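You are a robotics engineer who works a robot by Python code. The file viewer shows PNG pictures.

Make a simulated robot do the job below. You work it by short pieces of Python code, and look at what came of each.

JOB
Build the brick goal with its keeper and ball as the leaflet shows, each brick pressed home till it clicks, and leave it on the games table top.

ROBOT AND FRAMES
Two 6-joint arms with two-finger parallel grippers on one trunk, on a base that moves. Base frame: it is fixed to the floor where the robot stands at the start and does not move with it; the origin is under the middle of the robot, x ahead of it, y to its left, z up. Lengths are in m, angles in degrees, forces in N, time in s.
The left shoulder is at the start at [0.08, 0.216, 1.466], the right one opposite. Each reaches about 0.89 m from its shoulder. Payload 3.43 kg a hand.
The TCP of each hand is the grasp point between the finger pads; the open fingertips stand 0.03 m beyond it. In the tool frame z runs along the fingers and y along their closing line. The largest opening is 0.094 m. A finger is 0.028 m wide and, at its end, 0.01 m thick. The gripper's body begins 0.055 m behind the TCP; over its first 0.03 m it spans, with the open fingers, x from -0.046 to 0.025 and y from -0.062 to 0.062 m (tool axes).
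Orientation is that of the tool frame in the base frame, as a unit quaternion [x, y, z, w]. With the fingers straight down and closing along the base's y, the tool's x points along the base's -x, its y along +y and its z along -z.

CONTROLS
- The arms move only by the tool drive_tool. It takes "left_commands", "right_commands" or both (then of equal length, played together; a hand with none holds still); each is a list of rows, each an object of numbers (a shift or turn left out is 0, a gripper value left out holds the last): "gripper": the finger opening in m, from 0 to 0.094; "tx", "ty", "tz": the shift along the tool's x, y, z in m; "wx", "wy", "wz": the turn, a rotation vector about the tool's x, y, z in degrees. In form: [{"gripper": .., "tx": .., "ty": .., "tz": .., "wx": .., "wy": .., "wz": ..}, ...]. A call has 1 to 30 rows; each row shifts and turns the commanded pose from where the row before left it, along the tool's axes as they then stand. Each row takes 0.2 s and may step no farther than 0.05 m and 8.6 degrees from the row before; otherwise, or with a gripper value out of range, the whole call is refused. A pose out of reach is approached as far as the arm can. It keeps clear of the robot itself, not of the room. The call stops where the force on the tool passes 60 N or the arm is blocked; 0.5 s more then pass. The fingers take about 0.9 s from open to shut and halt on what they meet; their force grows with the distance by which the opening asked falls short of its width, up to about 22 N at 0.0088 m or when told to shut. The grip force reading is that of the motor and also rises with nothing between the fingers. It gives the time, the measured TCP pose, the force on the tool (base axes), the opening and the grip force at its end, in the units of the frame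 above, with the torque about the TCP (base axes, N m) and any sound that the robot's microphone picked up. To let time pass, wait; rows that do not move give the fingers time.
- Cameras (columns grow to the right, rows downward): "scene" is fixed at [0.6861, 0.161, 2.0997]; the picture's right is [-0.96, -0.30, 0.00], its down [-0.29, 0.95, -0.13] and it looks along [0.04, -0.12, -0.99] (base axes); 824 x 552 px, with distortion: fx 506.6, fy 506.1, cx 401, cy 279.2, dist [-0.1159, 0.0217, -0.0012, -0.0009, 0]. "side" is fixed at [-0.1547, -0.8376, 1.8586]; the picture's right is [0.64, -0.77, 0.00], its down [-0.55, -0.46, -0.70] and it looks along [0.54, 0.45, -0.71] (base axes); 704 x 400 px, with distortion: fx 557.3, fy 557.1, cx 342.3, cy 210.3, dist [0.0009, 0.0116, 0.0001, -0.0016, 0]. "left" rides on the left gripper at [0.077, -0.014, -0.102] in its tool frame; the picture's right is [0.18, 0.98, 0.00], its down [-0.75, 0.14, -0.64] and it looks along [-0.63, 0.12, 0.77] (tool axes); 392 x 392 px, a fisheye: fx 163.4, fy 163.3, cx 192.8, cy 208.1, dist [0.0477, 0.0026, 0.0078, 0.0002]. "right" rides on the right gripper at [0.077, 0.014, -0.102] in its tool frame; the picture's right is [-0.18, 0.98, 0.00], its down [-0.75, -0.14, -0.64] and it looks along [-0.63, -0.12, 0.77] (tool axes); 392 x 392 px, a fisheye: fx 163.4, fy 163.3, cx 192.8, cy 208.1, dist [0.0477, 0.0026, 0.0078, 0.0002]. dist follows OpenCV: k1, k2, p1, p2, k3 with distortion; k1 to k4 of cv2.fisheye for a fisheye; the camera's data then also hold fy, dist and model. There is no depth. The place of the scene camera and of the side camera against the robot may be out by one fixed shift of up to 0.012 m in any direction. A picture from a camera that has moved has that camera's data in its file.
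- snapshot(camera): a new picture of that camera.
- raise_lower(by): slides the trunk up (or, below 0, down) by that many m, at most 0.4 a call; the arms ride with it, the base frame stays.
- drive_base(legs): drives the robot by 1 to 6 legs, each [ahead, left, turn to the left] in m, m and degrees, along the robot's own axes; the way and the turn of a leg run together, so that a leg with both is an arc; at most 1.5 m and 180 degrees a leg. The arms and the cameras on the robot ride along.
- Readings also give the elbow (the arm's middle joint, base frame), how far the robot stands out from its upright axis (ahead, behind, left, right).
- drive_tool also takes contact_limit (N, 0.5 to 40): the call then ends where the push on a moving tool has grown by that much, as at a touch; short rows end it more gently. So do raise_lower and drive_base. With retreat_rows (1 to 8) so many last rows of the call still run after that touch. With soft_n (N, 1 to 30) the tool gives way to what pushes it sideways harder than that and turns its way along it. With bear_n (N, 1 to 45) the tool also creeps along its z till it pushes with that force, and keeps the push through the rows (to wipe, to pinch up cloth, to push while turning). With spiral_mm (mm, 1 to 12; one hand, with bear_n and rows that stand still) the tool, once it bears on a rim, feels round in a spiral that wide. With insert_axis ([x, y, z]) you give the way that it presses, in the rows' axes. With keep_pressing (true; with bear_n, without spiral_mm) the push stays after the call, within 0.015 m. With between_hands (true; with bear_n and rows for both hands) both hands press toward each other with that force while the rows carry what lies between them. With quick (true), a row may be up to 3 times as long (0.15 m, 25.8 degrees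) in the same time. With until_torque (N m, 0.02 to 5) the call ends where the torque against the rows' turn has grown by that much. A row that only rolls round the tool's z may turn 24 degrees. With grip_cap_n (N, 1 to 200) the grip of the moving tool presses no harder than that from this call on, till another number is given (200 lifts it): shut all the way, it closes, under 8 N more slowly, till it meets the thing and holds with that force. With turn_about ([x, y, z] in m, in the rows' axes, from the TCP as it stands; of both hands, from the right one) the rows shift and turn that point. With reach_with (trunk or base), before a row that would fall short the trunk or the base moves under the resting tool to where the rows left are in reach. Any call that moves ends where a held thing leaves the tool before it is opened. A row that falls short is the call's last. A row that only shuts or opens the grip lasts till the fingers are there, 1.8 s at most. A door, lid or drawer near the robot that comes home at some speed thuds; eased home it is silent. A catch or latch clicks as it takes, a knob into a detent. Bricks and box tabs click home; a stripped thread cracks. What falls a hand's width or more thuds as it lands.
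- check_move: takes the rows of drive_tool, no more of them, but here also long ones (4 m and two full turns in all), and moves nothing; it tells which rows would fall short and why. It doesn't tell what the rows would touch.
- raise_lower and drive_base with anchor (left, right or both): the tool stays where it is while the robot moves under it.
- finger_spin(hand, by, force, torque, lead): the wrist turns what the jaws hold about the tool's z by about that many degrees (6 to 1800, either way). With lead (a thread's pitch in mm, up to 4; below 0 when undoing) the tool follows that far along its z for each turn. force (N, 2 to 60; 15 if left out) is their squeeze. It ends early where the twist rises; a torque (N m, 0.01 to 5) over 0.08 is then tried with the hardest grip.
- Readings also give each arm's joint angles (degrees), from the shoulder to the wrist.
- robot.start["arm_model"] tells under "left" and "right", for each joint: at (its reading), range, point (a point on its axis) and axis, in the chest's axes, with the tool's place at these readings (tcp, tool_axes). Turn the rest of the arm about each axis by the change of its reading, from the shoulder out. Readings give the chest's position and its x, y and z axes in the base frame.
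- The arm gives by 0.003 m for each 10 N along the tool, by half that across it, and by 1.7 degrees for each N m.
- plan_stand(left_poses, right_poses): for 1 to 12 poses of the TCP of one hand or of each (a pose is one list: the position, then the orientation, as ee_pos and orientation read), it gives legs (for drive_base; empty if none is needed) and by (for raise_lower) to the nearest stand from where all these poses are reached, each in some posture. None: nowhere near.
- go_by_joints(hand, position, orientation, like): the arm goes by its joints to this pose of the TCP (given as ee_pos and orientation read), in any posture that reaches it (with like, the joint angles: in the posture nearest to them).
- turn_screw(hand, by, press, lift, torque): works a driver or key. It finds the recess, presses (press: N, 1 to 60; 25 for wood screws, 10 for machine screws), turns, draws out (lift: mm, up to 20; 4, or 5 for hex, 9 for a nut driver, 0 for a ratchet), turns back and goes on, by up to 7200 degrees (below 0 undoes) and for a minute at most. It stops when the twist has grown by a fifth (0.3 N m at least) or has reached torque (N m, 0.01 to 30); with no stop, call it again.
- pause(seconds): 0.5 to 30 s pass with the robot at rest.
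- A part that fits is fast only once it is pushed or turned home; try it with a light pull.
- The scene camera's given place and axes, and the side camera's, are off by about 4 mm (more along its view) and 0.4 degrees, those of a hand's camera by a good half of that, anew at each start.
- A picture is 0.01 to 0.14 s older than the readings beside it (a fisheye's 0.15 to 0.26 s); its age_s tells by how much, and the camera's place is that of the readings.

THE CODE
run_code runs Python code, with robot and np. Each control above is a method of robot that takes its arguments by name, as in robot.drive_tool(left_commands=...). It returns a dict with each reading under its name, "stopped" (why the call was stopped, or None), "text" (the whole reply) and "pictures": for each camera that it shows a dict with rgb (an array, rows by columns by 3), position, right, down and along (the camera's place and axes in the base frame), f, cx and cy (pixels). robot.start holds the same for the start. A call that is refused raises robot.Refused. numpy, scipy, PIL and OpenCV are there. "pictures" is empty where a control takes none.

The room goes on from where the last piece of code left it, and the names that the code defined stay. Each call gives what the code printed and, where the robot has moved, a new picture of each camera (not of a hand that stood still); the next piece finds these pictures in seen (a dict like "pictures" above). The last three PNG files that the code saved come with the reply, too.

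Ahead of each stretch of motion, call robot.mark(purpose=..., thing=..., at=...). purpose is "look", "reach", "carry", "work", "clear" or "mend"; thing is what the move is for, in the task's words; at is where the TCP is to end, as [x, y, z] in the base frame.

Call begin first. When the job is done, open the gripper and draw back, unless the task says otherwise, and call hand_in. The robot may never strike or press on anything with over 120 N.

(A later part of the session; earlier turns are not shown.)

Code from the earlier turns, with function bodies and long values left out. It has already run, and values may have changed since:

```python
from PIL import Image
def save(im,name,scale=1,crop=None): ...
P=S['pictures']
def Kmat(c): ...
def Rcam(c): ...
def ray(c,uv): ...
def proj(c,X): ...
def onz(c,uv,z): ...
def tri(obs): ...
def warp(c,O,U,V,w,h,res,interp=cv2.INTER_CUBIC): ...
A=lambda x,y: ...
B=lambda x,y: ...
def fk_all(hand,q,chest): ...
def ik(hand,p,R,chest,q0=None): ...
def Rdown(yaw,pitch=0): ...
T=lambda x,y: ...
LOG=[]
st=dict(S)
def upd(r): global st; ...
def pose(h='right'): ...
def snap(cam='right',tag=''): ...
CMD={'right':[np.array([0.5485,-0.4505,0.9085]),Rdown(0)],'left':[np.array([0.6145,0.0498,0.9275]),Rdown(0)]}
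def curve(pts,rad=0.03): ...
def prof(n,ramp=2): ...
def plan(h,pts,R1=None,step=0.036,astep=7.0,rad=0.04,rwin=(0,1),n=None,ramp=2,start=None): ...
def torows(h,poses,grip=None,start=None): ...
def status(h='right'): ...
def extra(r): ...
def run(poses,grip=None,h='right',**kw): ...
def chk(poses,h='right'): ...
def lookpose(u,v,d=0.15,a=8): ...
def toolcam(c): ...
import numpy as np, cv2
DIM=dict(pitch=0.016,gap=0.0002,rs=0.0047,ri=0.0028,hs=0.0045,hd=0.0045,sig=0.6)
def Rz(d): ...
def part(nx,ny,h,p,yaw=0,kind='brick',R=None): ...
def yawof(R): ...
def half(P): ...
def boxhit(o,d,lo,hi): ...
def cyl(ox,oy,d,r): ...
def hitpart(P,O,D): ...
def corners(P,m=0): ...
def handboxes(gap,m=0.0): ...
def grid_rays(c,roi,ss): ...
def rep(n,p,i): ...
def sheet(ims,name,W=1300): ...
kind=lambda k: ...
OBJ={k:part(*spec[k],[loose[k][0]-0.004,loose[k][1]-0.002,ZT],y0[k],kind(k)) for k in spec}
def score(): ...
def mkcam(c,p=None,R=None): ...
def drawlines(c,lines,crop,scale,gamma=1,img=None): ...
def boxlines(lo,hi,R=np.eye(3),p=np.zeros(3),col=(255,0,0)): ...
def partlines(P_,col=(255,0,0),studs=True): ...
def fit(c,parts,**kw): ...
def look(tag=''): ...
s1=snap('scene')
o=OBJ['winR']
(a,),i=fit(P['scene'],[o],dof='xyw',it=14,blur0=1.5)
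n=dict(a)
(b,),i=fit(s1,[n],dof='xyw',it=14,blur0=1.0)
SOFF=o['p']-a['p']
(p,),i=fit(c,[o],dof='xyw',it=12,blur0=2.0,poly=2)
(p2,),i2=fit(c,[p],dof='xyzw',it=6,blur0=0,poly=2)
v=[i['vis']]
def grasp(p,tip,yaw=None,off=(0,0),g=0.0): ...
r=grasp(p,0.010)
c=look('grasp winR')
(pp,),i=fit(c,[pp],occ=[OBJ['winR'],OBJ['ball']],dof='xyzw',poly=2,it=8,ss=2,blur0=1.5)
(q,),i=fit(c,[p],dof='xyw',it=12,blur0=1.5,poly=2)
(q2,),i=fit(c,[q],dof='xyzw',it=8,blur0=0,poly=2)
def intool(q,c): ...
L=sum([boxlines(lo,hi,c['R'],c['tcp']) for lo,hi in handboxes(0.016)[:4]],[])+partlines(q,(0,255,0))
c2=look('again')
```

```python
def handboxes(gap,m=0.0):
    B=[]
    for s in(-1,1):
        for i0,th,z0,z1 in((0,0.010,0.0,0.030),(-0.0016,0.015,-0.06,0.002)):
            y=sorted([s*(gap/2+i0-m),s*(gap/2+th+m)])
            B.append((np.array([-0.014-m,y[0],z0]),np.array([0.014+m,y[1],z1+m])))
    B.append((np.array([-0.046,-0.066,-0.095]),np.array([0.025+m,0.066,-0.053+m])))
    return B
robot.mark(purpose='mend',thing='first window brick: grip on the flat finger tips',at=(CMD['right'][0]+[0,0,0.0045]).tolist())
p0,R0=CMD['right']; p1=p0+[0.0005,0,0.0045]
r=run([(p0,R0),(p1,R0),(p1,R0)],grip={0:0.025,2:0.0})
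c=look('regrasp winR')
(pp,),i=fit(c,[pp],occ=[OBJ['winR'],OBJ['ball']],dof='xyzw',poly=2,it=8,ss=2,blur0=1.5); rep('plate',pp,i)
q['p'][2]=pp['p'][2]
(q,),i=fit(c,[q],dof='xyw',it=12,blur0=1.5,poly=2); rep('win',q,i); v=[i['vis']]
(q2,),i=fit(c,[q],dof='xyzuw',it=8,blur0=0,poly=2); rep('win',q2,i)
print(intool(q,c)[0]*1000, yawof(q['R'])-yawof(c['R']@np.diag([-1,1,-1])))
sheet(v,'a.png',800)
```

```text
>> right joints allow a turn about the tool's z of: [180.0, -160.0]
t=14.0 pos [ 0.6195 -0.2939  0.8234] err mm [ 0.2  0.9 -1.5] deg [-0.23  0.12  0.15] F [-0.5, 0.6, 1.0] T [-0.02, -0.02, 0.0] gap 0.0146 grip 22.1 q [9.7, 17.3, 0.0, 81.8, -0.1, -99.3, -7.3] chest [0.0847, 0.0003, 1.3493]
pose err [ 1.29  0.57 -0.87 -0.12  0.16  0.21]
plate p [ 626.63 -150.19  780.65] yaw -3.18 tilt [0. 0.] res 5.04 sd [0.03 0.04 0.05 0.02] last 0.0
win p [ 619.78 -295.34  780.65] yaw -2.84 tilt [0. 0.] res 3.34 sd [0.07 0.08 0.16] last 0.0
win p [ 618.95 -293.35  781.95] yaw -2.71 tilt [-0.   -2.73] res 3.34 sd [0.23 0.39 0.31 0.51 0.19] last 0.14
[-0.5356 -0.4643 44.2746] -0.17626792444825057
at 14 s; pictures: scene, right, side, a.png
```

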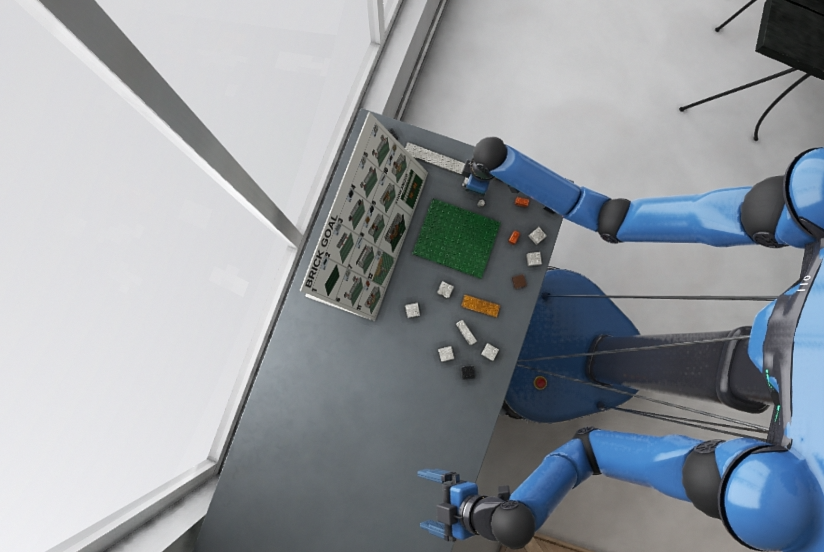

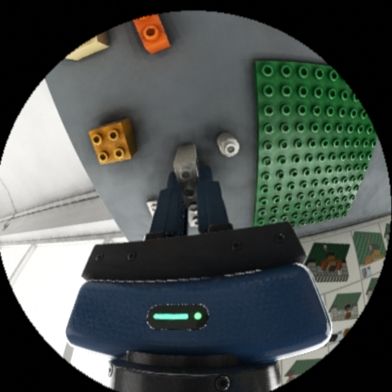

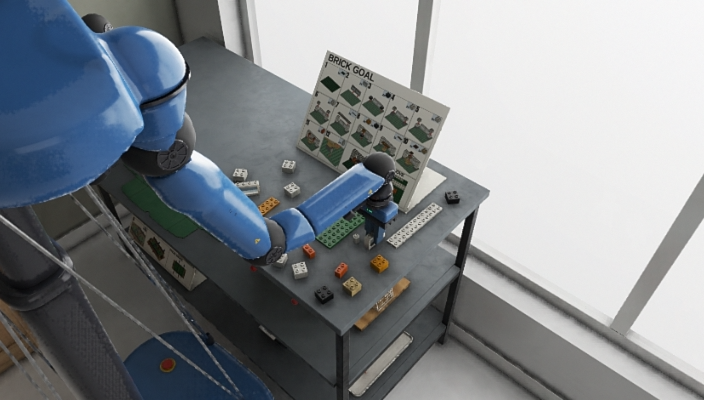

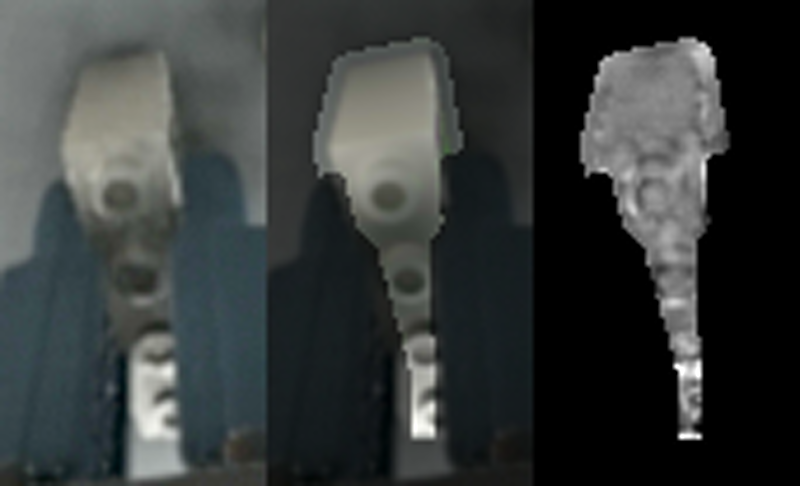

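```python
HELD=dict(name='winR',part=dict(q)); HELD['p'],HELD['R']=intool(q,c)
PL=pp; BUILT=[]
def slot(col,row,z,PLp=None):
    PLp=PL if PLp is None else PLp
    return PLp['p']+PLp['R']@np.array([(col-5.5)*.016,(4.5-row)*.016,PLp['h']+z])
def heldpart(c=None):
    p,R=(CMD['right'] if c is None else (c['tcp'],c['R'])); h=dict(HELD['part']); h['p']=p+R@HELD['p']; h['R']=R@HELD['R']; return h
def toolfor(pos,Rpart):
    R=Rpart@HELD['R'].T; return pos-R@HELD['p'],R
def assembly(PLp=None):
    PLp=PL if PLp is None else PLp; out=[PLp]
    for b in BUILT:
        P_=dict(b['part']); P_['p']=slot(b['col'],b['row'],b['z'],PLp); P_['R']=PLp['R']@Rz(b['yaw']); out.append(P_)
    return out
TGT=dict(col=7.5,row=0,z=0,yaw=0)
pt,Rt=toolfor(slot(7.5,0,0)+[0,0,0.0044+0.004],PL['R'])
p0=CMD['right'][0]
ps=plan('right',[p0+[0,0,0.04],np.r_[pt[:2],p0[2]+0.04],pt],Rt,rad=0.025,step=0.03)
robot.mark(purpose='carry',thing='first window brick onto the back row of the plate',at=toolfor(slot(7.5,0,0),PL['R'])[0].tolist())
r=run(ps)
c=look('preplace winR')
h=heldpart(c)
(pp,),i=fit(c,[PL],occ=[h],dof='xyzw',poly=2,it=8,ss=2,blur0=1.5); rep('plate',pp,i); v=[i['vis']]
(pp6,),i=fit(c,[pp],occ=[h],dof='xyzuvw',poly=2,it=6,ss=2,blur0=0); rep('plate6',pp6,i)
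rep('held pred',h,i)
(h2,),i=fit(c,[h],dof='xyw',it=8,blur0=1,poly=2,ground=False); rep('held',h2,i)
(h3,),i=fit(c,[h],dof='xyzuw',it=8,blur0=1,poly=2,ground=False); rep('held',h3,i)
sheet(v,'a.png',1400)
L=partlines(h,(255,0,0))
Image.fromarray(np.hstack([drawlines(c,[],(150,125,230,245),8,.6),drawlines(c,L,(150,125,230,245),8,.6)])).save('b.png')
```

```text
>> right joints allow a turn about the tool's z of: [150.0, -190.0]
t=16.7 pos [ 0.6618 -0.08    0.8398] err mm [-0.3 -0.4  0.1] deg [-0.11  0.12 -0.09] F [-0.1, -0.3, -0.5] T [0.01, -0.03, 0.0] gap 0.0145 grip 22.3 q [-15.4, 26.8, 0.0, 70.0, 0.0, -96.9, 18.3] chest [0.0846, 0.0002, 1.3493]
pose err [ 0.45  0.13  0.28 -0.01  0.17 -0.  ]
plate p [ 625.37 -149.79  780.26] yaw -3.2 tilt [0. 0.] res 3.96 sd [0.02 0.03 0.05 0.02] last 0.0
plate6 p [ 625.37 -149.85  780.16] yaw -3.16 tilt [-0.16  0.17] res 3.95 sd [0.02 0.03 0.06 0.05 0.04 0.02] last 0.0
held pred p [662.57 -80.07 795.45] yaw -3.18 tilt [ 0. -0.] res 3.95 sd [0.02 0.03 0.06 0.05 0.04 0.02] last 0.0
held p [662.47 -79.96 795.45] yaw -2.96 tilt [ 0. -0.] res 3.18 sd [0.07 0.09 0.19] last 0.0
held p [662.59 -79.36 795.22] yaw -2.62 tilt [ 0.01 -0.91] res 3.13 sd [0.2  0.24 0.31 0.32 0.23] last 0.0
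at 17 s; pictures: scene, right, side, a.png, b.png
```

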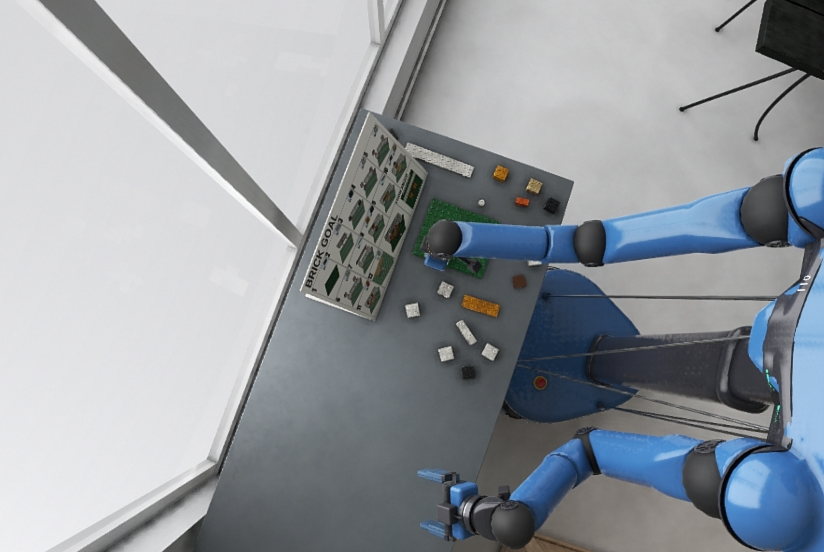

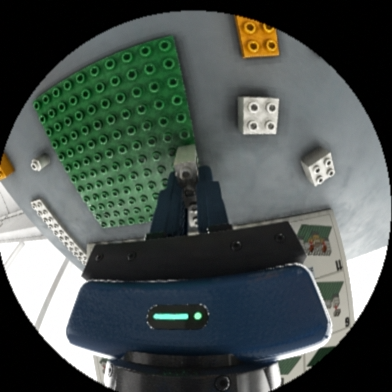

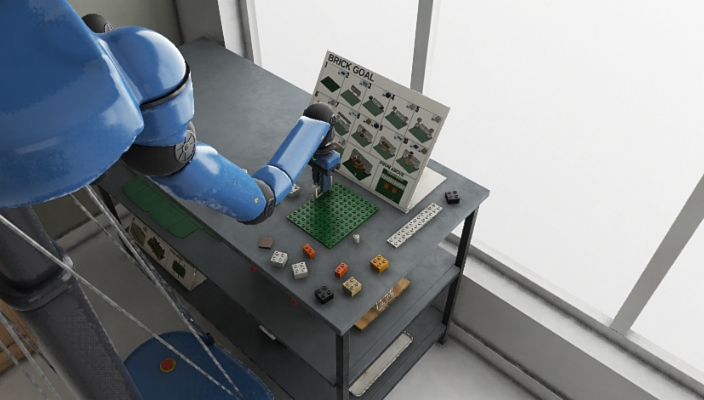

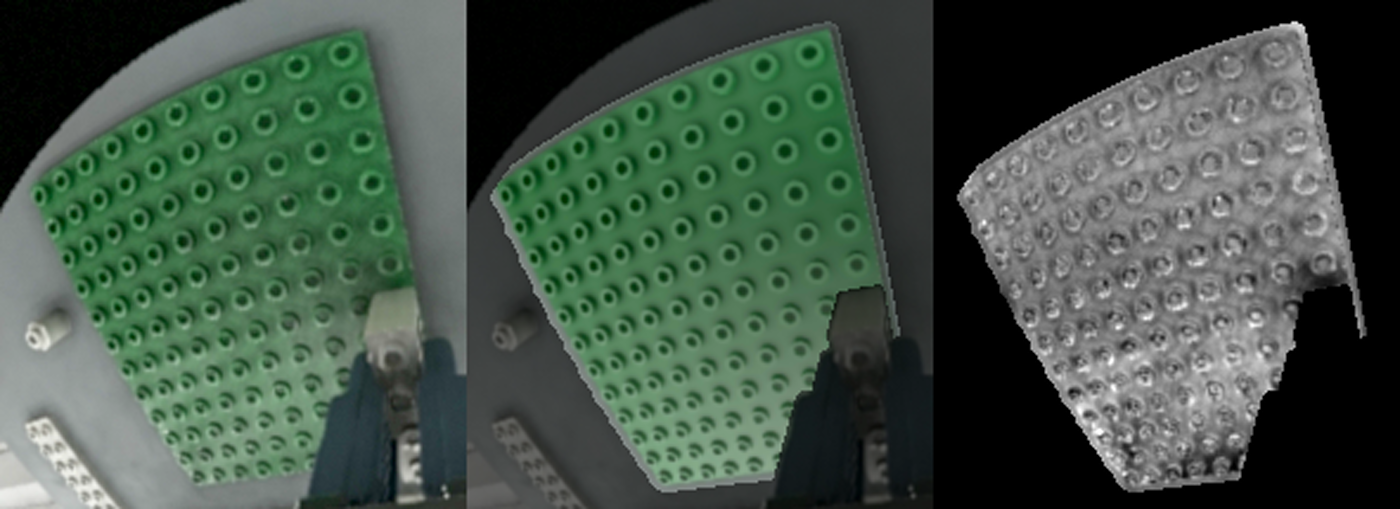

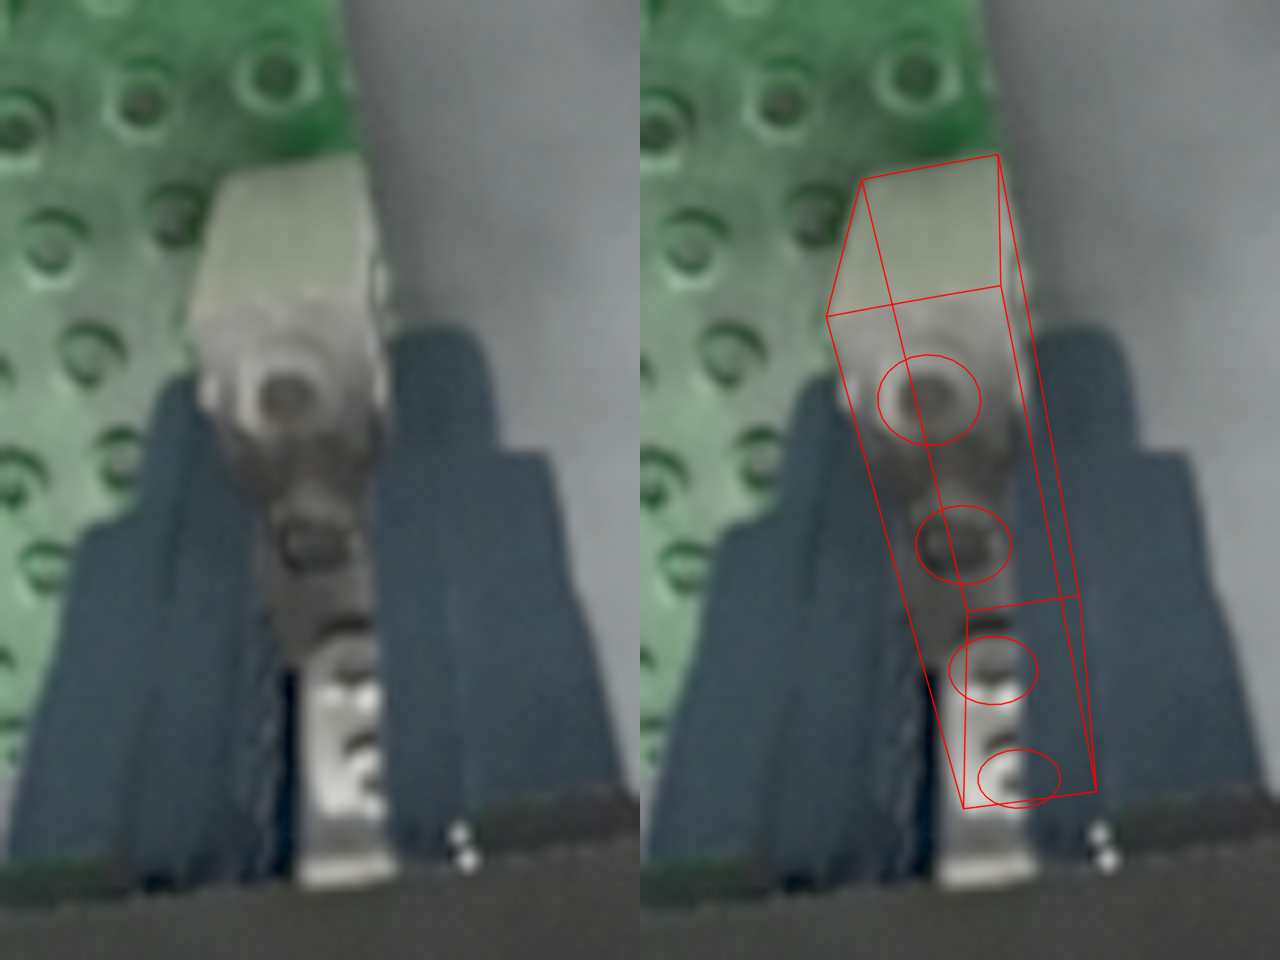

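```python
for hh in [0.0032,0.0048,0.0064,0.008,0.0096]:
    o_=[]
    for L_ in [l for l in LOG if l['tag'] in('pre winR','pre winR 2','grasp winR')]:
        c_=mkcam(L_,*L_['cmd']); t=dict(pp); t['h']=hh; t['p']=pp['p']+[0.001,0,0.0064-hh]
        o_.append(fit(c_,[t],occ=[OBJ['ball']],dof='xyzw',poly=2,it=5,ss=2,blur0=0.7)[1]['rms'])
    print(hh,np.round(o_,3))
PL=pp
h2['p'][1]+=0.0002
HELD['p'],HELD['R']=intool(h2,c); HELD['R']=np.diag([-1.,1,-1])@Rz(0.1)
pt,Rt=toolfor(slot(7.5,0,0),PL['R']); p0=CMD['right'][0]
print('corr',(pt-p0)*1000)
ps=[(np.r_[pt[:2],p0[2]-0.001],Rt)]
zs=np.arange(p0[2]-0.002,pt[2]-0.0021,-0.001)
ps+=[(np.r_[pt[:2],z],Rt) for z in zs]
robot.mark(purpose='work',thing='press the first window brick home',at=pt.tolist())
r=run(ps,contact_limit=4)
print(r['text'])
c=look('touch winR')
(pp,),i=fit(c,[PL],occ=[heldpart(c)],dof='xyzw',poly=2,it=10,ss=2,blur0=2); rep('plate',pp,i)
print('held-slot',(heldpart(c)['p']-slot(7.5,0,0,pp))*1000)
```

```text
0.0032 [5.652 4.918 6.066]
0.0048 [5.631 4.91  6.047]
0.0064 [5.624 4.897 6.037]
0.008 [5.613 4.89  6.021]
0.0096 [5.605 4.887 6.005]
corr [-1.1179  0.07   -8.7916]
STOPPED stopped in row 10 (right hand): the force on the tool changed by as much as was asked; the commanded pose now lies on the row's line, as far along as the tool got
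  >> right joints allow a turn about the tool's z of: [150.0, -190.0] | stopped in row 10 (right hand): the force on the tool changed by as much as was asked; the commanded pose now lies on the row's line, as far along as the tool got
t=19.1 pos [ 0.6624 -0.0788  0.8321] err mm [1.5 0.7 2.4] deg [ 0.    0.11 -0.25] F [0.1, 0.0, -1.0] T [0.01, 0.01, 0.0] gap 0.0145 grip 21.8 q [-15.5, 26.7, 0.0, 69.1, 0.0, -95.9, 18.9] chest [0.0849, 0.0004, 1.3493]
time: 19.1
left_ee_pos: [0.5306, 0.4394, 1.0497]
left_orientation: [-0.163, 0.932, 0.058, 0.318]
left_contact_force: [-0.2, 0.8, -0.3]
left_torque: [0.01, 0.01, -0.01]
left_finger_gap: 0.0943
left_gripper_force: 0.0
left_joint angles: [36.3, 5.7, 0.0, 134.1, 10.0, -102.7, -10.9]
left_elbow: [0.2243, 0.2588, 0.9932]
right_ee_pos: [0.6624, -0.0788, 0.8321]
right_orientation: [0.031, 1.0, 0.0, -0.001]
right_contact_force: [0.1, 0.0, -1.0]
right_torque: [0.01, 0.01, 0.0]
right_finger_gap: 0.0145
right_gripper_force: 21.8
right_joint angles: [-15.5, 26.7, 0.0, 69.1, 0.0, -95.9, 18.9]
right_elbow: [0.3544, -0.1645, 1.0411]
right joints allow a turn about the tool's z of: [150.0, -190.0]
trunk travel left (down, up): [-0.682, 0.158]
robot x, y, heading: [0.0838, -0.0004, 0.2]
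stands out: [0.624, 0.378, 0.505, 0.304]
chest position: [0.0849, 0.0004, 1.3493]
chest axes: [[1.0, -0.0011, -0.0004], [0.0011, 1.0, -0.0001], [0.0004, 0.0001, 1.0]]
stopped in row 10 (right hand): the force on the tool changed by as much as was asked; the commanded pose now lies on the row's line, as far along as the tool got
pose err [ 1.96  1.11  2.63  0.02  0.14 -0.21]
plate p [ 624.95 -149.65  777.01] yaw -3.38 tilt [0. 0.] res 4.26 sd [0.02 0.03 0.04 0.01] last 0.0
held-slot [ 0.2124 -0.027   2.0381]
at 19 s; pictures: scene, right, side
```

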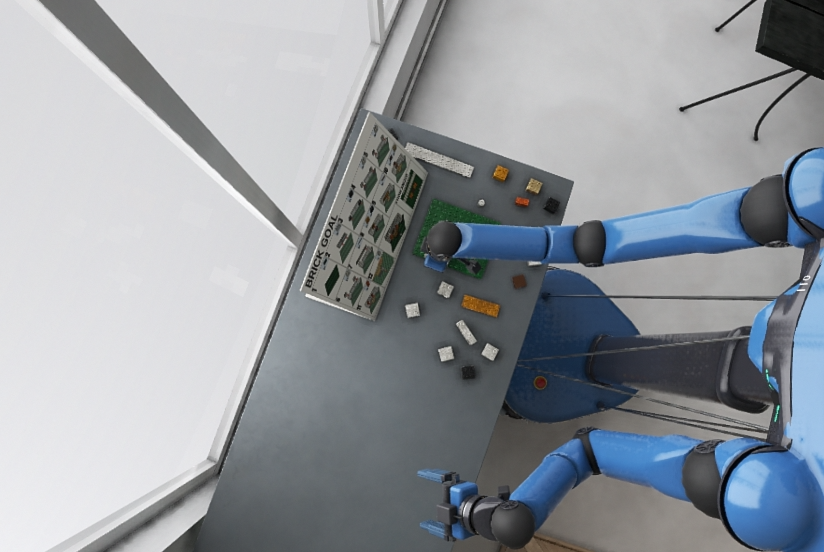

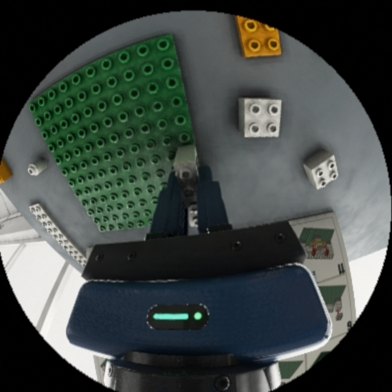

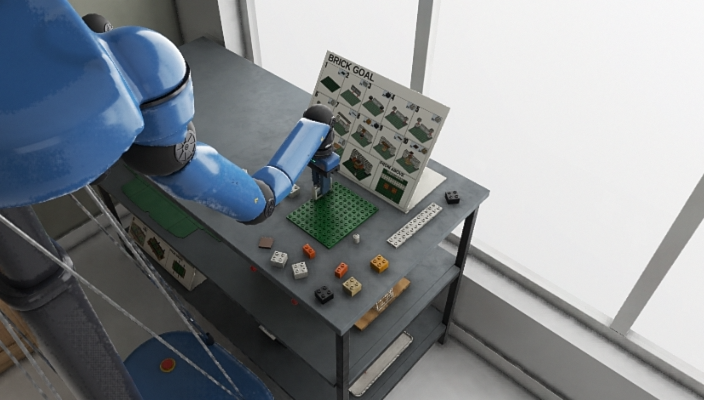

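```python
def resync(ppnew,PLref=None):
    PLref=PL if PLref is None else PLref
    d=PLref['p']-ppnew['p']; CMD['right'][0]=CMD['right'][0]+np.array([0,0,d[2]]); return d
resync(pp)
r=upd(robot.drive_tool(right_commands=[{'tz':0.0}]*5,bear_n=20)); extra(r); status()
c=look('pressed winR')
(pp,),i=fit(c,[PL],occ=[heldpart(c)],dof='xyzw',poly=2,it=10,ss=2,blur0=2); rep('plate',pp,i)
h=heldpart(c); print('held-slot',(h['p']-slot(7.5,0,0,pp))*1000)
(h3,),i=fit(c,[h],dof='xyzw',it=8,blur0=1,poly=2,ground=False); print('seen-slot',(h3['p']-slot(7.5,0,0,pp))*1000)
Image.fromarray(np.hstack([drawlines(c,[],(150,125,230,245),8,.6),drawlines(c,partlines(h),(150,125,230,245),8,.6)])).save('b.png')
```

```text
>> right joints allow a turn about the tool's z of: [150.0, -190.0] | heard: click
t=20.3 pos [ 0.6623 -0.0783  0.8291] err mm [ 1.4  1.2 -3.9] deg [ 0.    0.   -0.02] F [-3.2, -1.5, 20.4] T [-0.03, 0.21, 0.04] gap 0.0145 grip 22.2 q [-15.5, 27.1, 0.0, 67.5, -0.1, -94.7, 18.9] chest [0.0825, 0.0015, 1.3503]
pose err [ 1.51  1.06 -3.37  0.01 -0.06 -0.04]
plate p [ 624.72 -149.87  783.64] yaw -3.38 tilt [0. 0.] res 3.72 sd [0.02 0.03 0.04 0.01] last 0.0
held-slot [ 0.4374  0.1896 -1.3477]
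seen-slot [ 0.3135 -0.163  -0.7484]
at 20 s; pictures: scene, right, side, b.png
```

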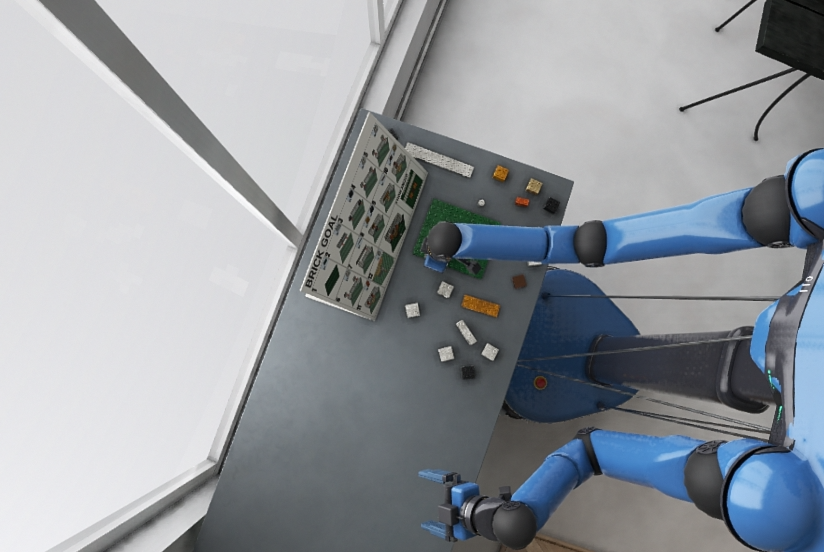

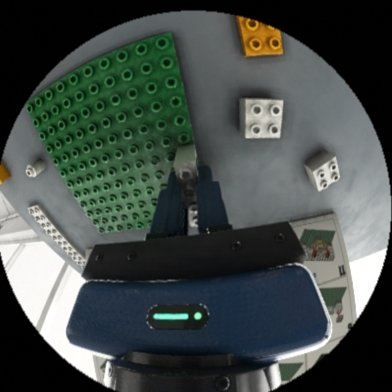

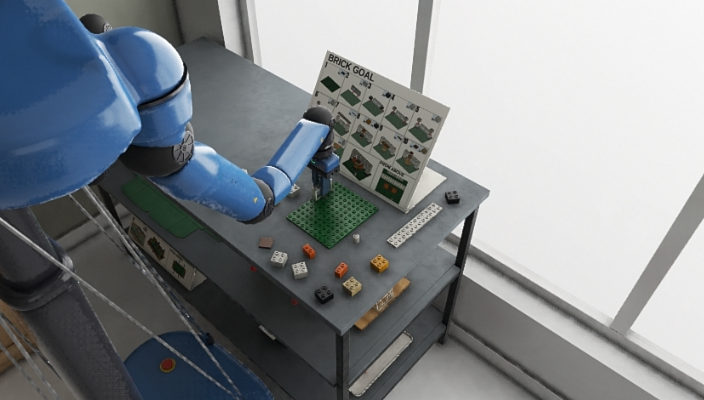

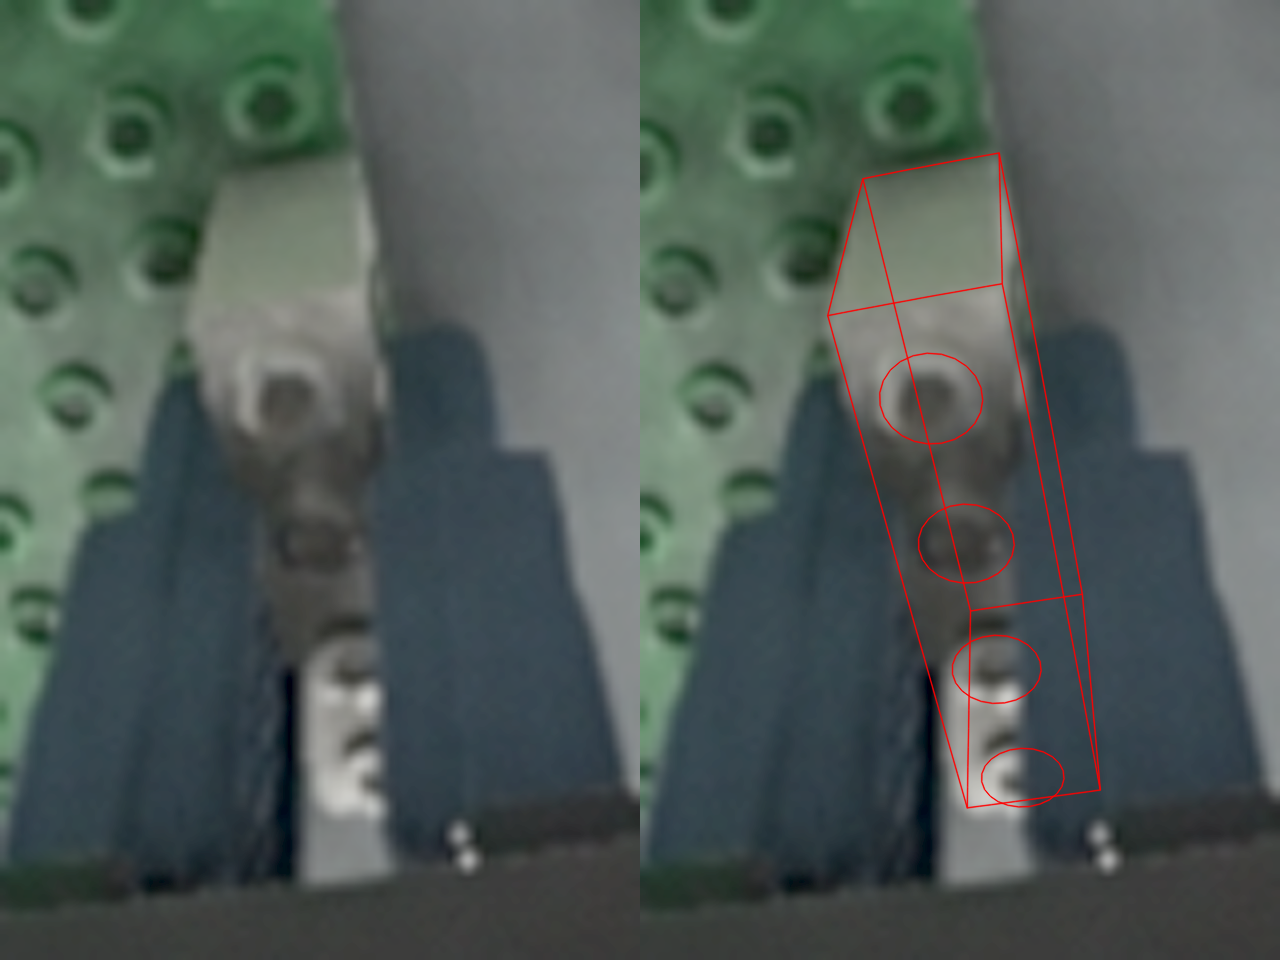

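```python
resync(pp)
BUILT.append(dict(name='winR',part=OBJ.pop('winR'),**TGT))
for k in ['arms','w2','w3','w4','k1','winL','w1']:
    OBJ[k]['p']=np.r_[OBJ[k]['p'][:2]+[0.0005,0.0022],0.7803]
ZT=0.7803
def top(P_): return P_['h']+(0 if P_['kind']=='tile' else DIM['hs'])
def nearyaw(y,ref=0,per=90): return (y-ref+per/2)%per-per/2+ref
def leave_to(name,rel_gap,rise,pre_gap,yaw=None,vias=(),clear=0.012,unload=0.0,thing='',tip=0.007,rwin=None,R1=None,pg=None):
    o=OBJ[name]; p0,R0=CMD['right']
    if yaw is not None: o['R']=Rz(yaw)
    if pg is None: pg=np.r_[o['p'][:2],ZT+top(o)+clear+0.03]
    first=[(p0+[0,0,unload],R0)]*2
    robot.mark(purpose='clear',thing=BUILT[-1]['thing'] if 'thing' in BUILT[-1] else 'the brick just set',at=(p0+[0,0,unload+rise]).tolist())
    up=p0+[0,0,unload+rise]
    pts=[up+[0,0,0.006]]+list(vias)+[np.r_[pg[:2],max(pg[2]+0.004,min(up[2]+0.006,pg[2]+0.03))],pg]
    C,s=curve([first[-1][0]]+pts,0.012)
    ps=plan('right',pts,Rdown(yawof(o['R'])) if R1 is None else R1,rad=0.012,step=0.032,rwin=rwin or (min(.5,(rise+0.01)/s[-1]),0.95),start=first[-1])
    k=next(i for i,(p,_) in enumerate(ps) if p[2]>up[2]-0.004)
    return first+ps,{0:rel_gap,len(first)+k+1:pre_gap}
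ps,g=leave_to('winL',0.026,0.040,0.030)
for p,R in ps: print(p,round(yawof(R@np.diag([-1,1,-1])),1))
print(g); chk(ps)
robot.mark(purpose='reach',thing='second window brick (goal net)',at=(OBJ['winL']['p']+[0,0,0.0445]).tolist())
r=run(ps,g)
c=look('pre winL')
A_=assembly()
(pp,*_),i=fit(c,A_[:1],occ=A_[1:],dof='xyzw',poly=2,it=14,ss=2,blur0=3); rep('plate',pp,i); v=[i['vis']]
sheet(v,'a.png',1200)
```

```text
[ 0.6609 -0.0795  0.8296] -3.3
[ 0.6609 -0.0795  0.8296] -3.3
[ 0.6609 -0.0795  0.8388] -3.3
[ 0.6609 -0.0795  0.8635] -3.3
[ 0.6466 -0.0611  0.8756] -6.1
[ 0.6276 -0.0368  0.8756] -12.0
[ 0.6086 -0.0125  0.8756] -17.9
[0.5896 0.0118 0.8756] -23.8
[0.5706 0.0362 0.8756] -29.7
[0.5516 0.0605 0.8756] -35.5
[0.5366 0.0797 0.8736] -39.6
[0.5352 0.0815 0.8651] -39.6
{0: 0.026, 5: 0.03}
12 rows: every row is in reach
  >> right joints allow a turn about the tool's z of: [90.0, -250.0]
t=24.4 pos [0.534  0.0806 0.8545] err mm [ -1.2  -0.9 -10.6] deg [-0.07  0.15 -0.03] F [-0.6, -0.1, 0.5] T [-0.01, -0.01, 0.02] gap 0.0299 grip 0.0 q [-38.8, 19.9, 0.0, 83.6, 0.0, -103.8, 78.3] chest [0.0862, 0.0004, 1.3504]
pose err [ -0.3   -0.87 -10.65  -0.04   0.15   0.02]
plate p [ 620.71 -107.79  812.58] yaw -0.29 tilt [0. 0.] res 1.55 sd [ 5.4  20.66 17.33  1.93] last 3.0
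at 24 s; pictures: scene, right, side, a.png
```

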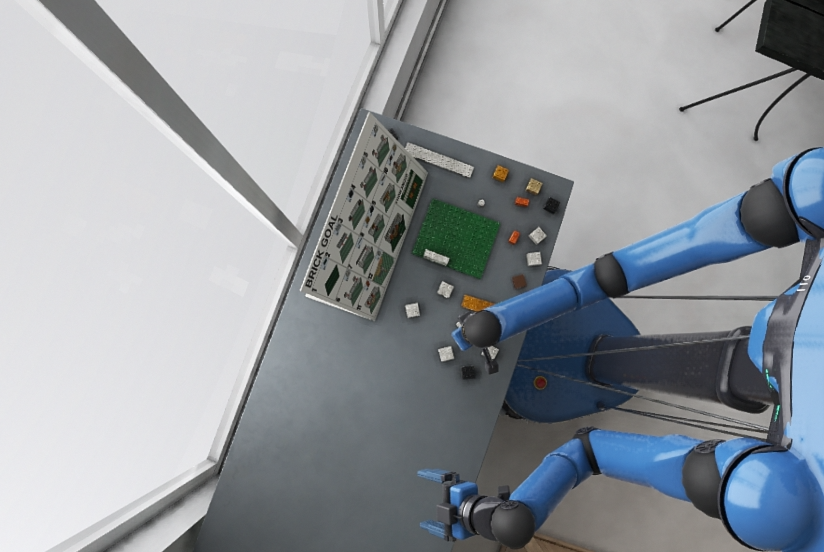

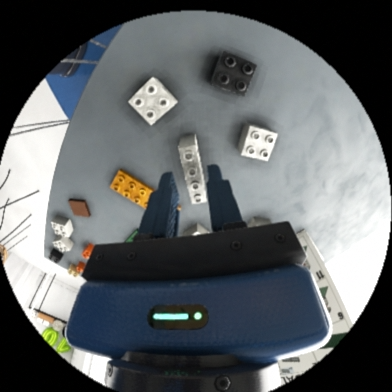

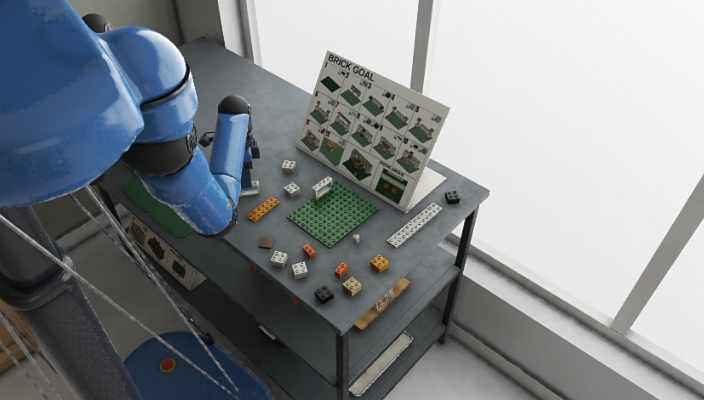

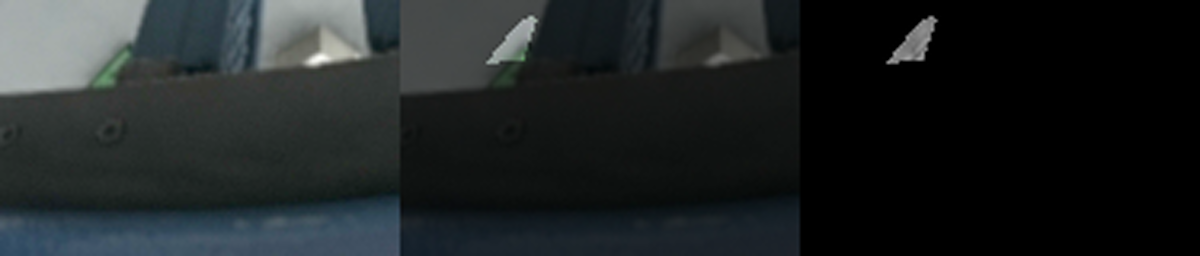

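```python
CMD['right'][0]=CMD['right'][0]+[0,0,-0.0106]
c=look('pre winL b')
s2=snap('scene')
(a,),i=fit(s1,[PL],dof='xyw',it=10,blur0=1.0,poly=1); rep('plate before',a,i)
A_=assembly(a); (b,),i=fit(s2,[a],occ=A_[1:],dof='xyw',it=10,blur0=1.0,poly=1); rep('plate now',b,i)
v=[]
for k in ['winL','w3','w4','k1','arms']:
    (p,),i=fit(c,[OBJ[k]],dof='xyw',it=10,blur0=2.0,poly=2 if k=='winL' else 1); rep(k,p,i); v.append(i['vis'])
    (p2,),i=fit(c,[p],dof='xyzw',it=6,blur0=0,poly=2 if k=='winL' else 1); rep('    ',p2,i); OBJ[k]=p
sheet(v[:2],'a.png',800)
save(seen['side']['rgb'],'b.png',9,(270,155,390,255))
```

```text
pose err [-0.3  -0.87 -0.05 -0.04  0.15  0.02]
plate before p [ 629.38 -151.97  780.26] yaw -2.86 tilt [0. 0.] res 2.37 sd [0.25 0.26 0.12] last 0.08
plate now p [ 630.21 -150.82  780.26] yaw -3.4 tilt [0. 0.] res 2.45 sd [0.25 0.26 0.13] last 0.02
winL p [534.53  83.42 780.3 ] yaw -39.29 tilt [0. 0.] res 4.79 sd [0.07 0.07 0.12] last 0.0
     p [535.32  82.55 778.26] yaw -39.28 tilt [0. 0.] res 4.6 sd [0.16 0.18 0.39 0.11] last 0.02
w3 p [566.61 149.17 780.3 ] yaw 30.94 tilt [0. 0.] res 3.63 sd [0.04 0.03 0.13] last 0.01
     p [567.1  149.21 779.37] yaw 30.95 tilt [0. 0.] res 3.56 sd [0.15 0.03 0.29 0.13] last 0.01
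w4 p [461.41 112.61 780.3 ] yaw -11.5 tilt [0. 0.] res 4.62 sd [0.03 0.03 0.14] last 0.01
     p [461.39 112.59 780.22] yaw -11.53 tilt [0. 0.] res 4.62 sd [0.07 0.08 0.34 0.14] last 0.02
k1 p [500.57 177.87 780.3 ] yaw 22.24 tilt [0. 0.] res 3.89 sd [0.07 0.08 0.26] last 0.01
     p [500.97 178.62 777.53] yaw 22.3 tilt [0. 0.] res 3.72 sd [0.11 0.2  0.68 0.25] last 0.01
arms p [516.22   6.22 780.3 ] yaw -0.01 tilt [0. 0.] res 3.95 sd [0.08 0.14 0.23] last 0.01
     p [516.23   5.1  778.84] yaw -0.02 tilt [0. 0.] res 3.9 sd [0.08 0.55 0.68 0.23] last 0.02
at 24 s; pictures: a.png, b.png
```

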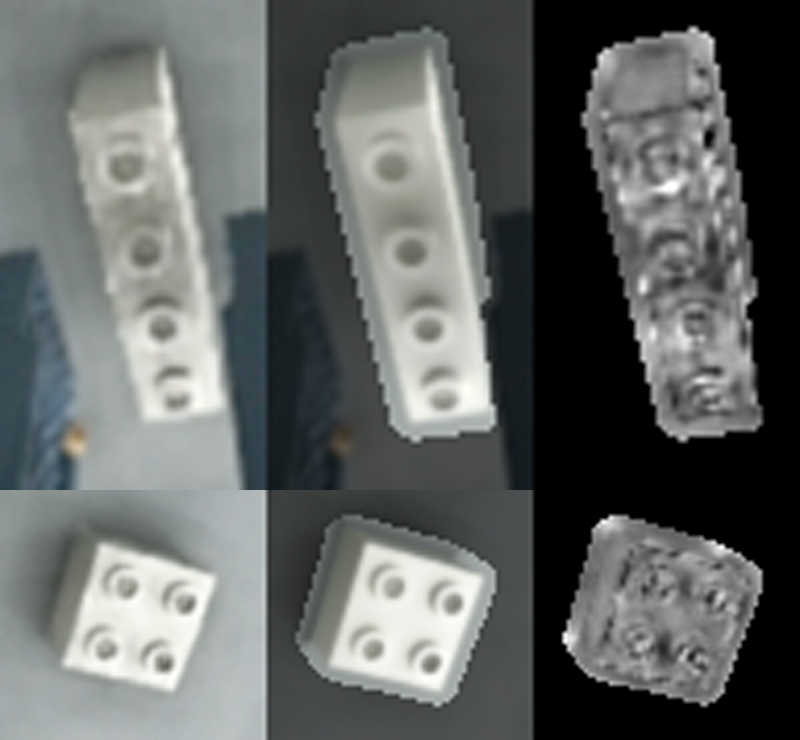

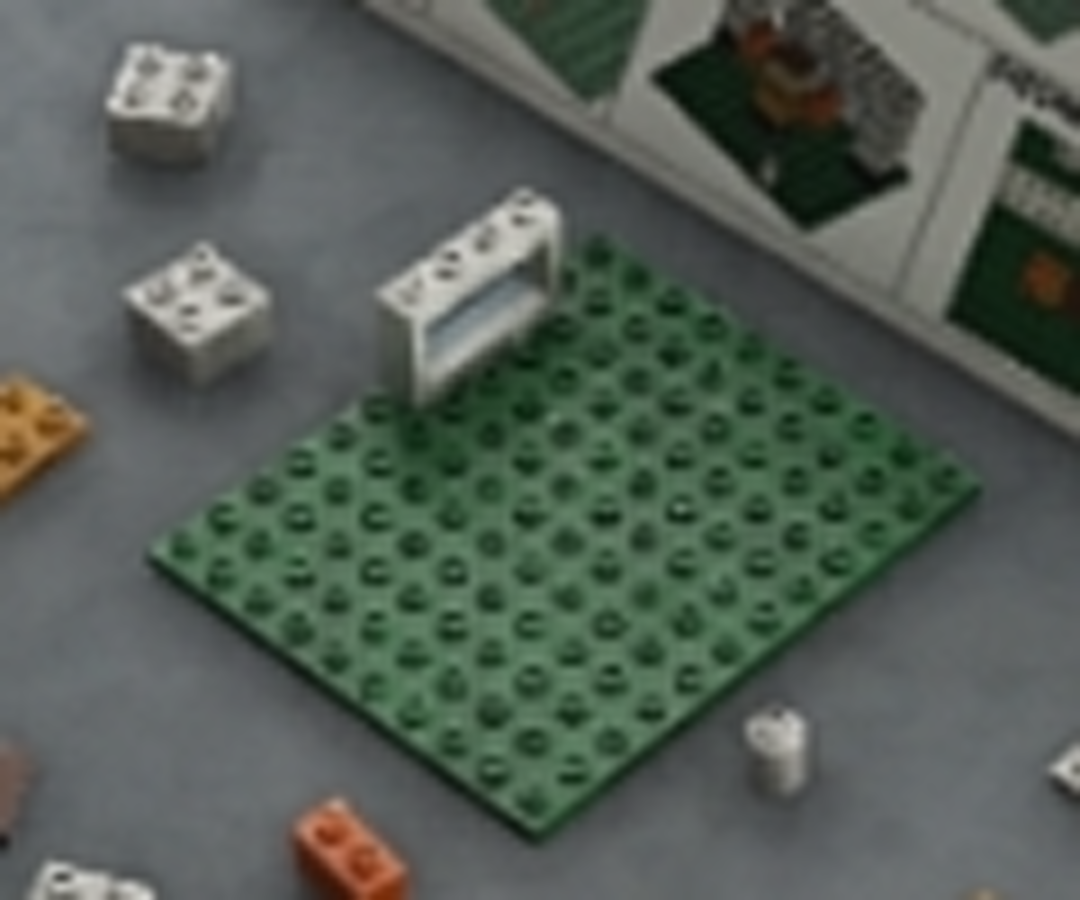

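```python
CMD['right'][0]=CMD['right'][0]+[0,0,0.0008]
c=look('pre winL c')
(p,),i=fit(c,[OBJ['winL']],dof='xyw',it=8,blur0=1.0,poly=2); rep('winL',p,i); OBJ['winL']=p
r=grasp(p,0.0145)
def inhand(name,z=None,occ=(),dof='xyw'):
    c=look('grasp '+name); p=dict(OBJ[name])
    if z is not None: p['p']=np.r_[p['p'][:2],z]
    (q,),i=fit(c,[p],occ=occ,dof=dof,it=10,blur0=1.5,poly=2); rep(name+' held',q,i); v=i['vis']
    (q2,),i=fit(c,[q],occ=occ,dof=dof+'z',it=8,blur0=0,poly=2); rep('   free z',q2,i)
    HELD.clear(); HELD.update(name=name,part=dict(q)); HELD['p'],HELD['R']=intool(q,c)
    print('in tool',(HELD['p']*1000).round(2),'yaw',round(yawof(np.diag([-1.,1,-1])@HELD['R']),2))
    return c,v
c,v=inhand('winL'); sheet([v],'a.png',800)
assert 0.013<st['right_finger_gap']<0.016 and np.abs(HELD['p'][:2]).max()<0.002
HELD['R']=np.diag([-1.,1,-1])@Rz(0.5*yawof(np.diag([-1.,1,-1])@HELD['R']))
TGT=dict(col=3.5,row=0,z=0,yaw=0,thing='second window brick')
pt,Rt=toolfor(slot(3.5,0,0)+PL['R']@[-0.004,0,0.0044+0.004],PL['R'])
p0=CMD['right'][0]
ps=plan('right',[p0+[0,0,0.036],pt+[-0.022,0.0,0.022],pt],Rt,rad=0.025,step=0.03,rwin=(0.1,0.75))
for p_,R_ in ps:
    h=dict(HELD['part']); h['p']=p_+R_@HELD['p']; h['R']=R_@HELD['R']; print(h['p'],round(yawof(h['R'])),h['p']+h['R']@[0.032,0.008,0])
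print(OBJ['w2']['p'],slot(5.5,0,0))
```

```text
pose err [-0.3  -0.87 -0.85 -0.04  0.15  0.02]
winL p [534.83  83.09 780.3 ] yaw -39.3 tilt [0. 0.] res 4.41 sd [0.07 0.07 0.12] last 0.0
  >> right joints allow a turn about the tool's z of: [90.0, -250.0]
t=25.9 pos [0.5342 0.0819 0.8247] err mm [-0.6 -1.2 -0.1] deg [ 0.07 -0.15 -0.32] F [0.1, 0.2, -0.4] T [-0.02, -0.03, -0.01] gap 0.0144 grip 22.4 q [-39.1, 19.2, 0.0, 79.0, -0.1, -98.0, 78.5] chest [0.086, 0.0007, 1.3504]
pose err [-0.59 -1.13 -0.4   0.03 -0.21 -0.22]
winL held p [535.71  81.64 780.3 ] yaw -39.49 tilt [0. 0.] res 4.44 sd [0.07 0.1  0.19] last 0.01
   free z p [535.54  81.81 780.7 ] yaw -39.58 tilt [0. 0.] res 4.43 sd [0.16 0.16 0.2  0.29] last 0.02
in tool [-1.6  -0.57 44.5 ] yaw -0.19
[0.5357 0.0816 0.7881] -39 [0.5655 0.0675 0.7881]
[0.5366 0.0779 0.8082] -37 [0.5668 0.0648 0.8082]
[0.5419 0.055  0.8164] -31 [0.5735 0.0455 0.8164]
[0.5476 0.0296 0.8165] -24 [0.5801 0.024  0.8165]
[0.5534 0.0043 0.8167] -17 [0.5863 0.0026 0.8167]
[ 0.5592 -0.021   0.8168] -10 [ 0.5921 -0.0188  0.8168]
[ 0.5649 -0.0462  0.8169] -4 [ 0.5973 -0.0402  0.8169]
[ 0.5737 -0.0701  0.8135] -3 [ 0.6061 -0.0639  0.8135]
[ 0.5879 -0.0759  0.8006] -3 [ 0.6203 -0.0697  0.8006]
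[ 0.5935 -0.0759  0.7951] -3 [ 0.6259 -0.0697  0.7951]
[ 0.6157 -0.0091  0.7803] [ 0.6294 -0.0779  0.7867]
at 26 s; pictures: scene, right, side, a.png
```

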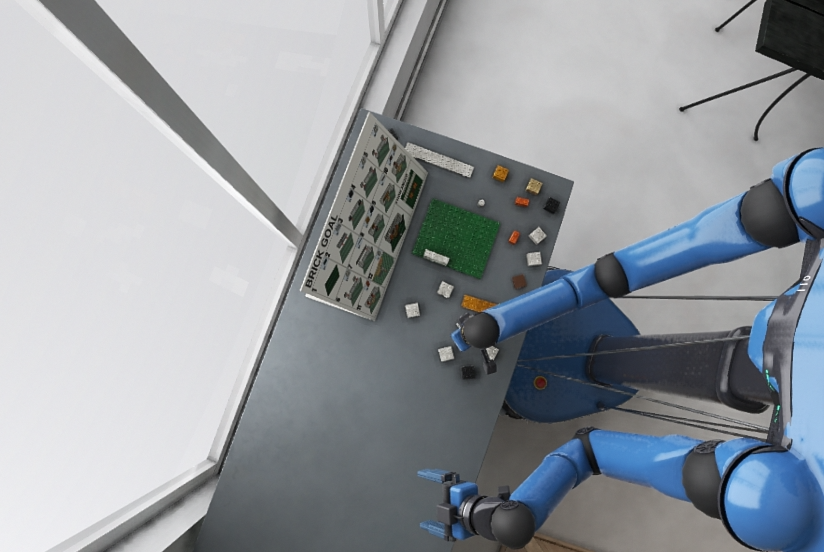

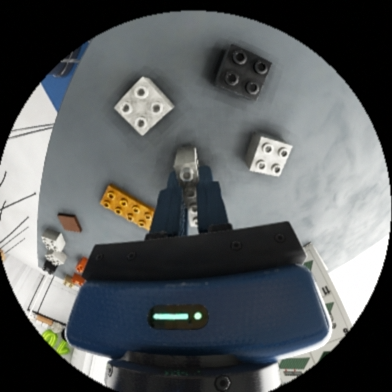

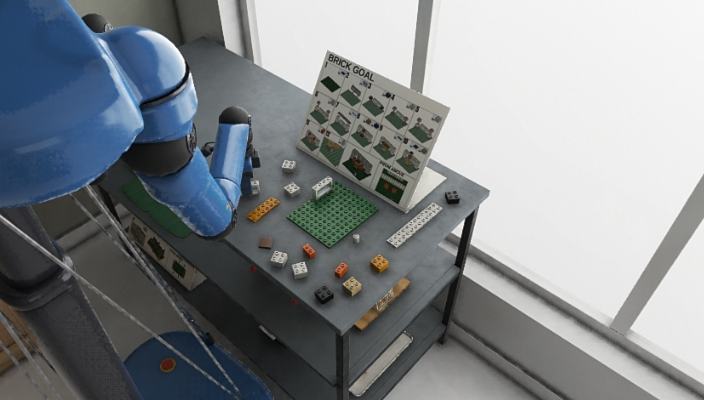

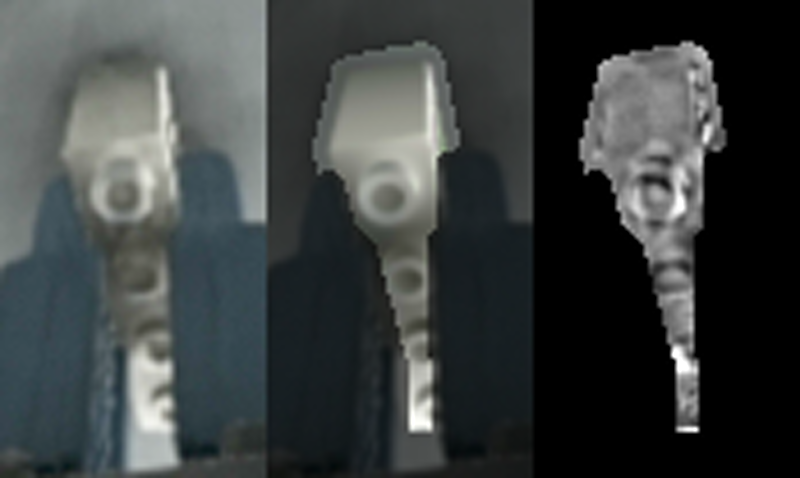

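```python
robot.mark(purpose='carry',thing='second window brick onto the back row of the plate',at=toolfor(slot(3.5,0,0),PL['R'])[0].tolist())
r=run(ps)
def measure_place(tag,heldfit=True,plate_only=True,hdof='xyw'):
    global PL
    c=look(tag); h=heldpart(c); A_=assembly(); oc=[h]+list(OBJ[k] for k in OBJ if k!=HELD['name'])
    (pp,),i=fit(c,A_[:1],occ=oc+A_[1:],dof='xyzw',poly=2,it=10,ss=2,blur0=2); rep('plate',pp,i); v=[i['vis']]
    (p6,),i6=fit(c,[pp],occ=oc+assembly(pp)[1:],dof='xyzuvw',poly=2,it=5,ss=2,blur0=0); rep('plate6',p6,i6)
    s=slot(TGT['col'],TGT['row'],TGT['z'],pp); s6=slot(TGT['col'],TGT['row'],TGT['z'],p6)
    print('plate moved',((pp['p']-PL['p'])*1000).round(2),'slot6-slot',((s6-s)*1000).round(2),'held-slot',((h['p']-s)*1000).round(2))
    h2=None
    if heldfit:
        (h2,),i=fit(c,[h],dof=hdof,it=8,blur0=1,poly=2,ground=False); print('held seen-pred',((h2['p']-h['p'])*1000).round(2),'yaw',round(yawof(h2['R'])-yawof(h['R']),2),'res',round(i['mean'],1))
    return c,pp,p6,h,h2,v
def showheld(c,h,A_,name='b.png',crop=(140,115,240,245),sc=7):
    L=partlines(h,(255,0,0))
    for P_ in A_: L+=partlines(P_,(0,255,255),studs=False)
    Image.fromarray(np.hstack([drawlines(c,[],crop,sc,.6),drawlines(c,L,crop,sc,.6)])).save(name)
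c,pp,p6,h,h2,v=measure_place('preplace winL'); sheet(v,'a.png',1300); showheld(c,h,assembly(pp)[1:])
```

```text
>> right joints allow a turn about the tool's z of: [150.0, -190.0]
t=28.4 pos [ 0.5904 -0.0771  0.8397] err mm [-1.5 -1.9  0.1] deg [ 0.23 -0.01  0.02] F [-0.1, 1.0, -0.3] T [-0.02, 0.0, 0.01] gap 0.0144 grip 22.0 q [-18.1, 15.2, 0.0, 87.6, 0.2, -102.7, 21.1] chest [0.0858, 0.0006, 1.3504]
pose err [-0.35 -1.75 -0.06  0.23  0.04  0.14]
plate p [ 626.98 -148.1   781.85] yaw -3.72 tilt [0. 0.] res 3.98 sd [0.04 0.06 0.09 0.03] last 0.0
plate6 p [ 627.21 -148.48  781.39] yaw -3.74 tilt [-0.18  0.45] res 3.96 sd [0.05 0.09 0.12 0.08 0.07 0.03] last 0.01
plate moved [1.61 1.69 1.59] slot6-slot [ 0.23 -0.33 -1.12] held-slot [-6.27 -1.72  6.81]
held seen-pred [-0.29  0.24  0.  ] yaw 0.22 res 3.3
at 28 s; pictures: scene, right, side, a.png, b.png
```

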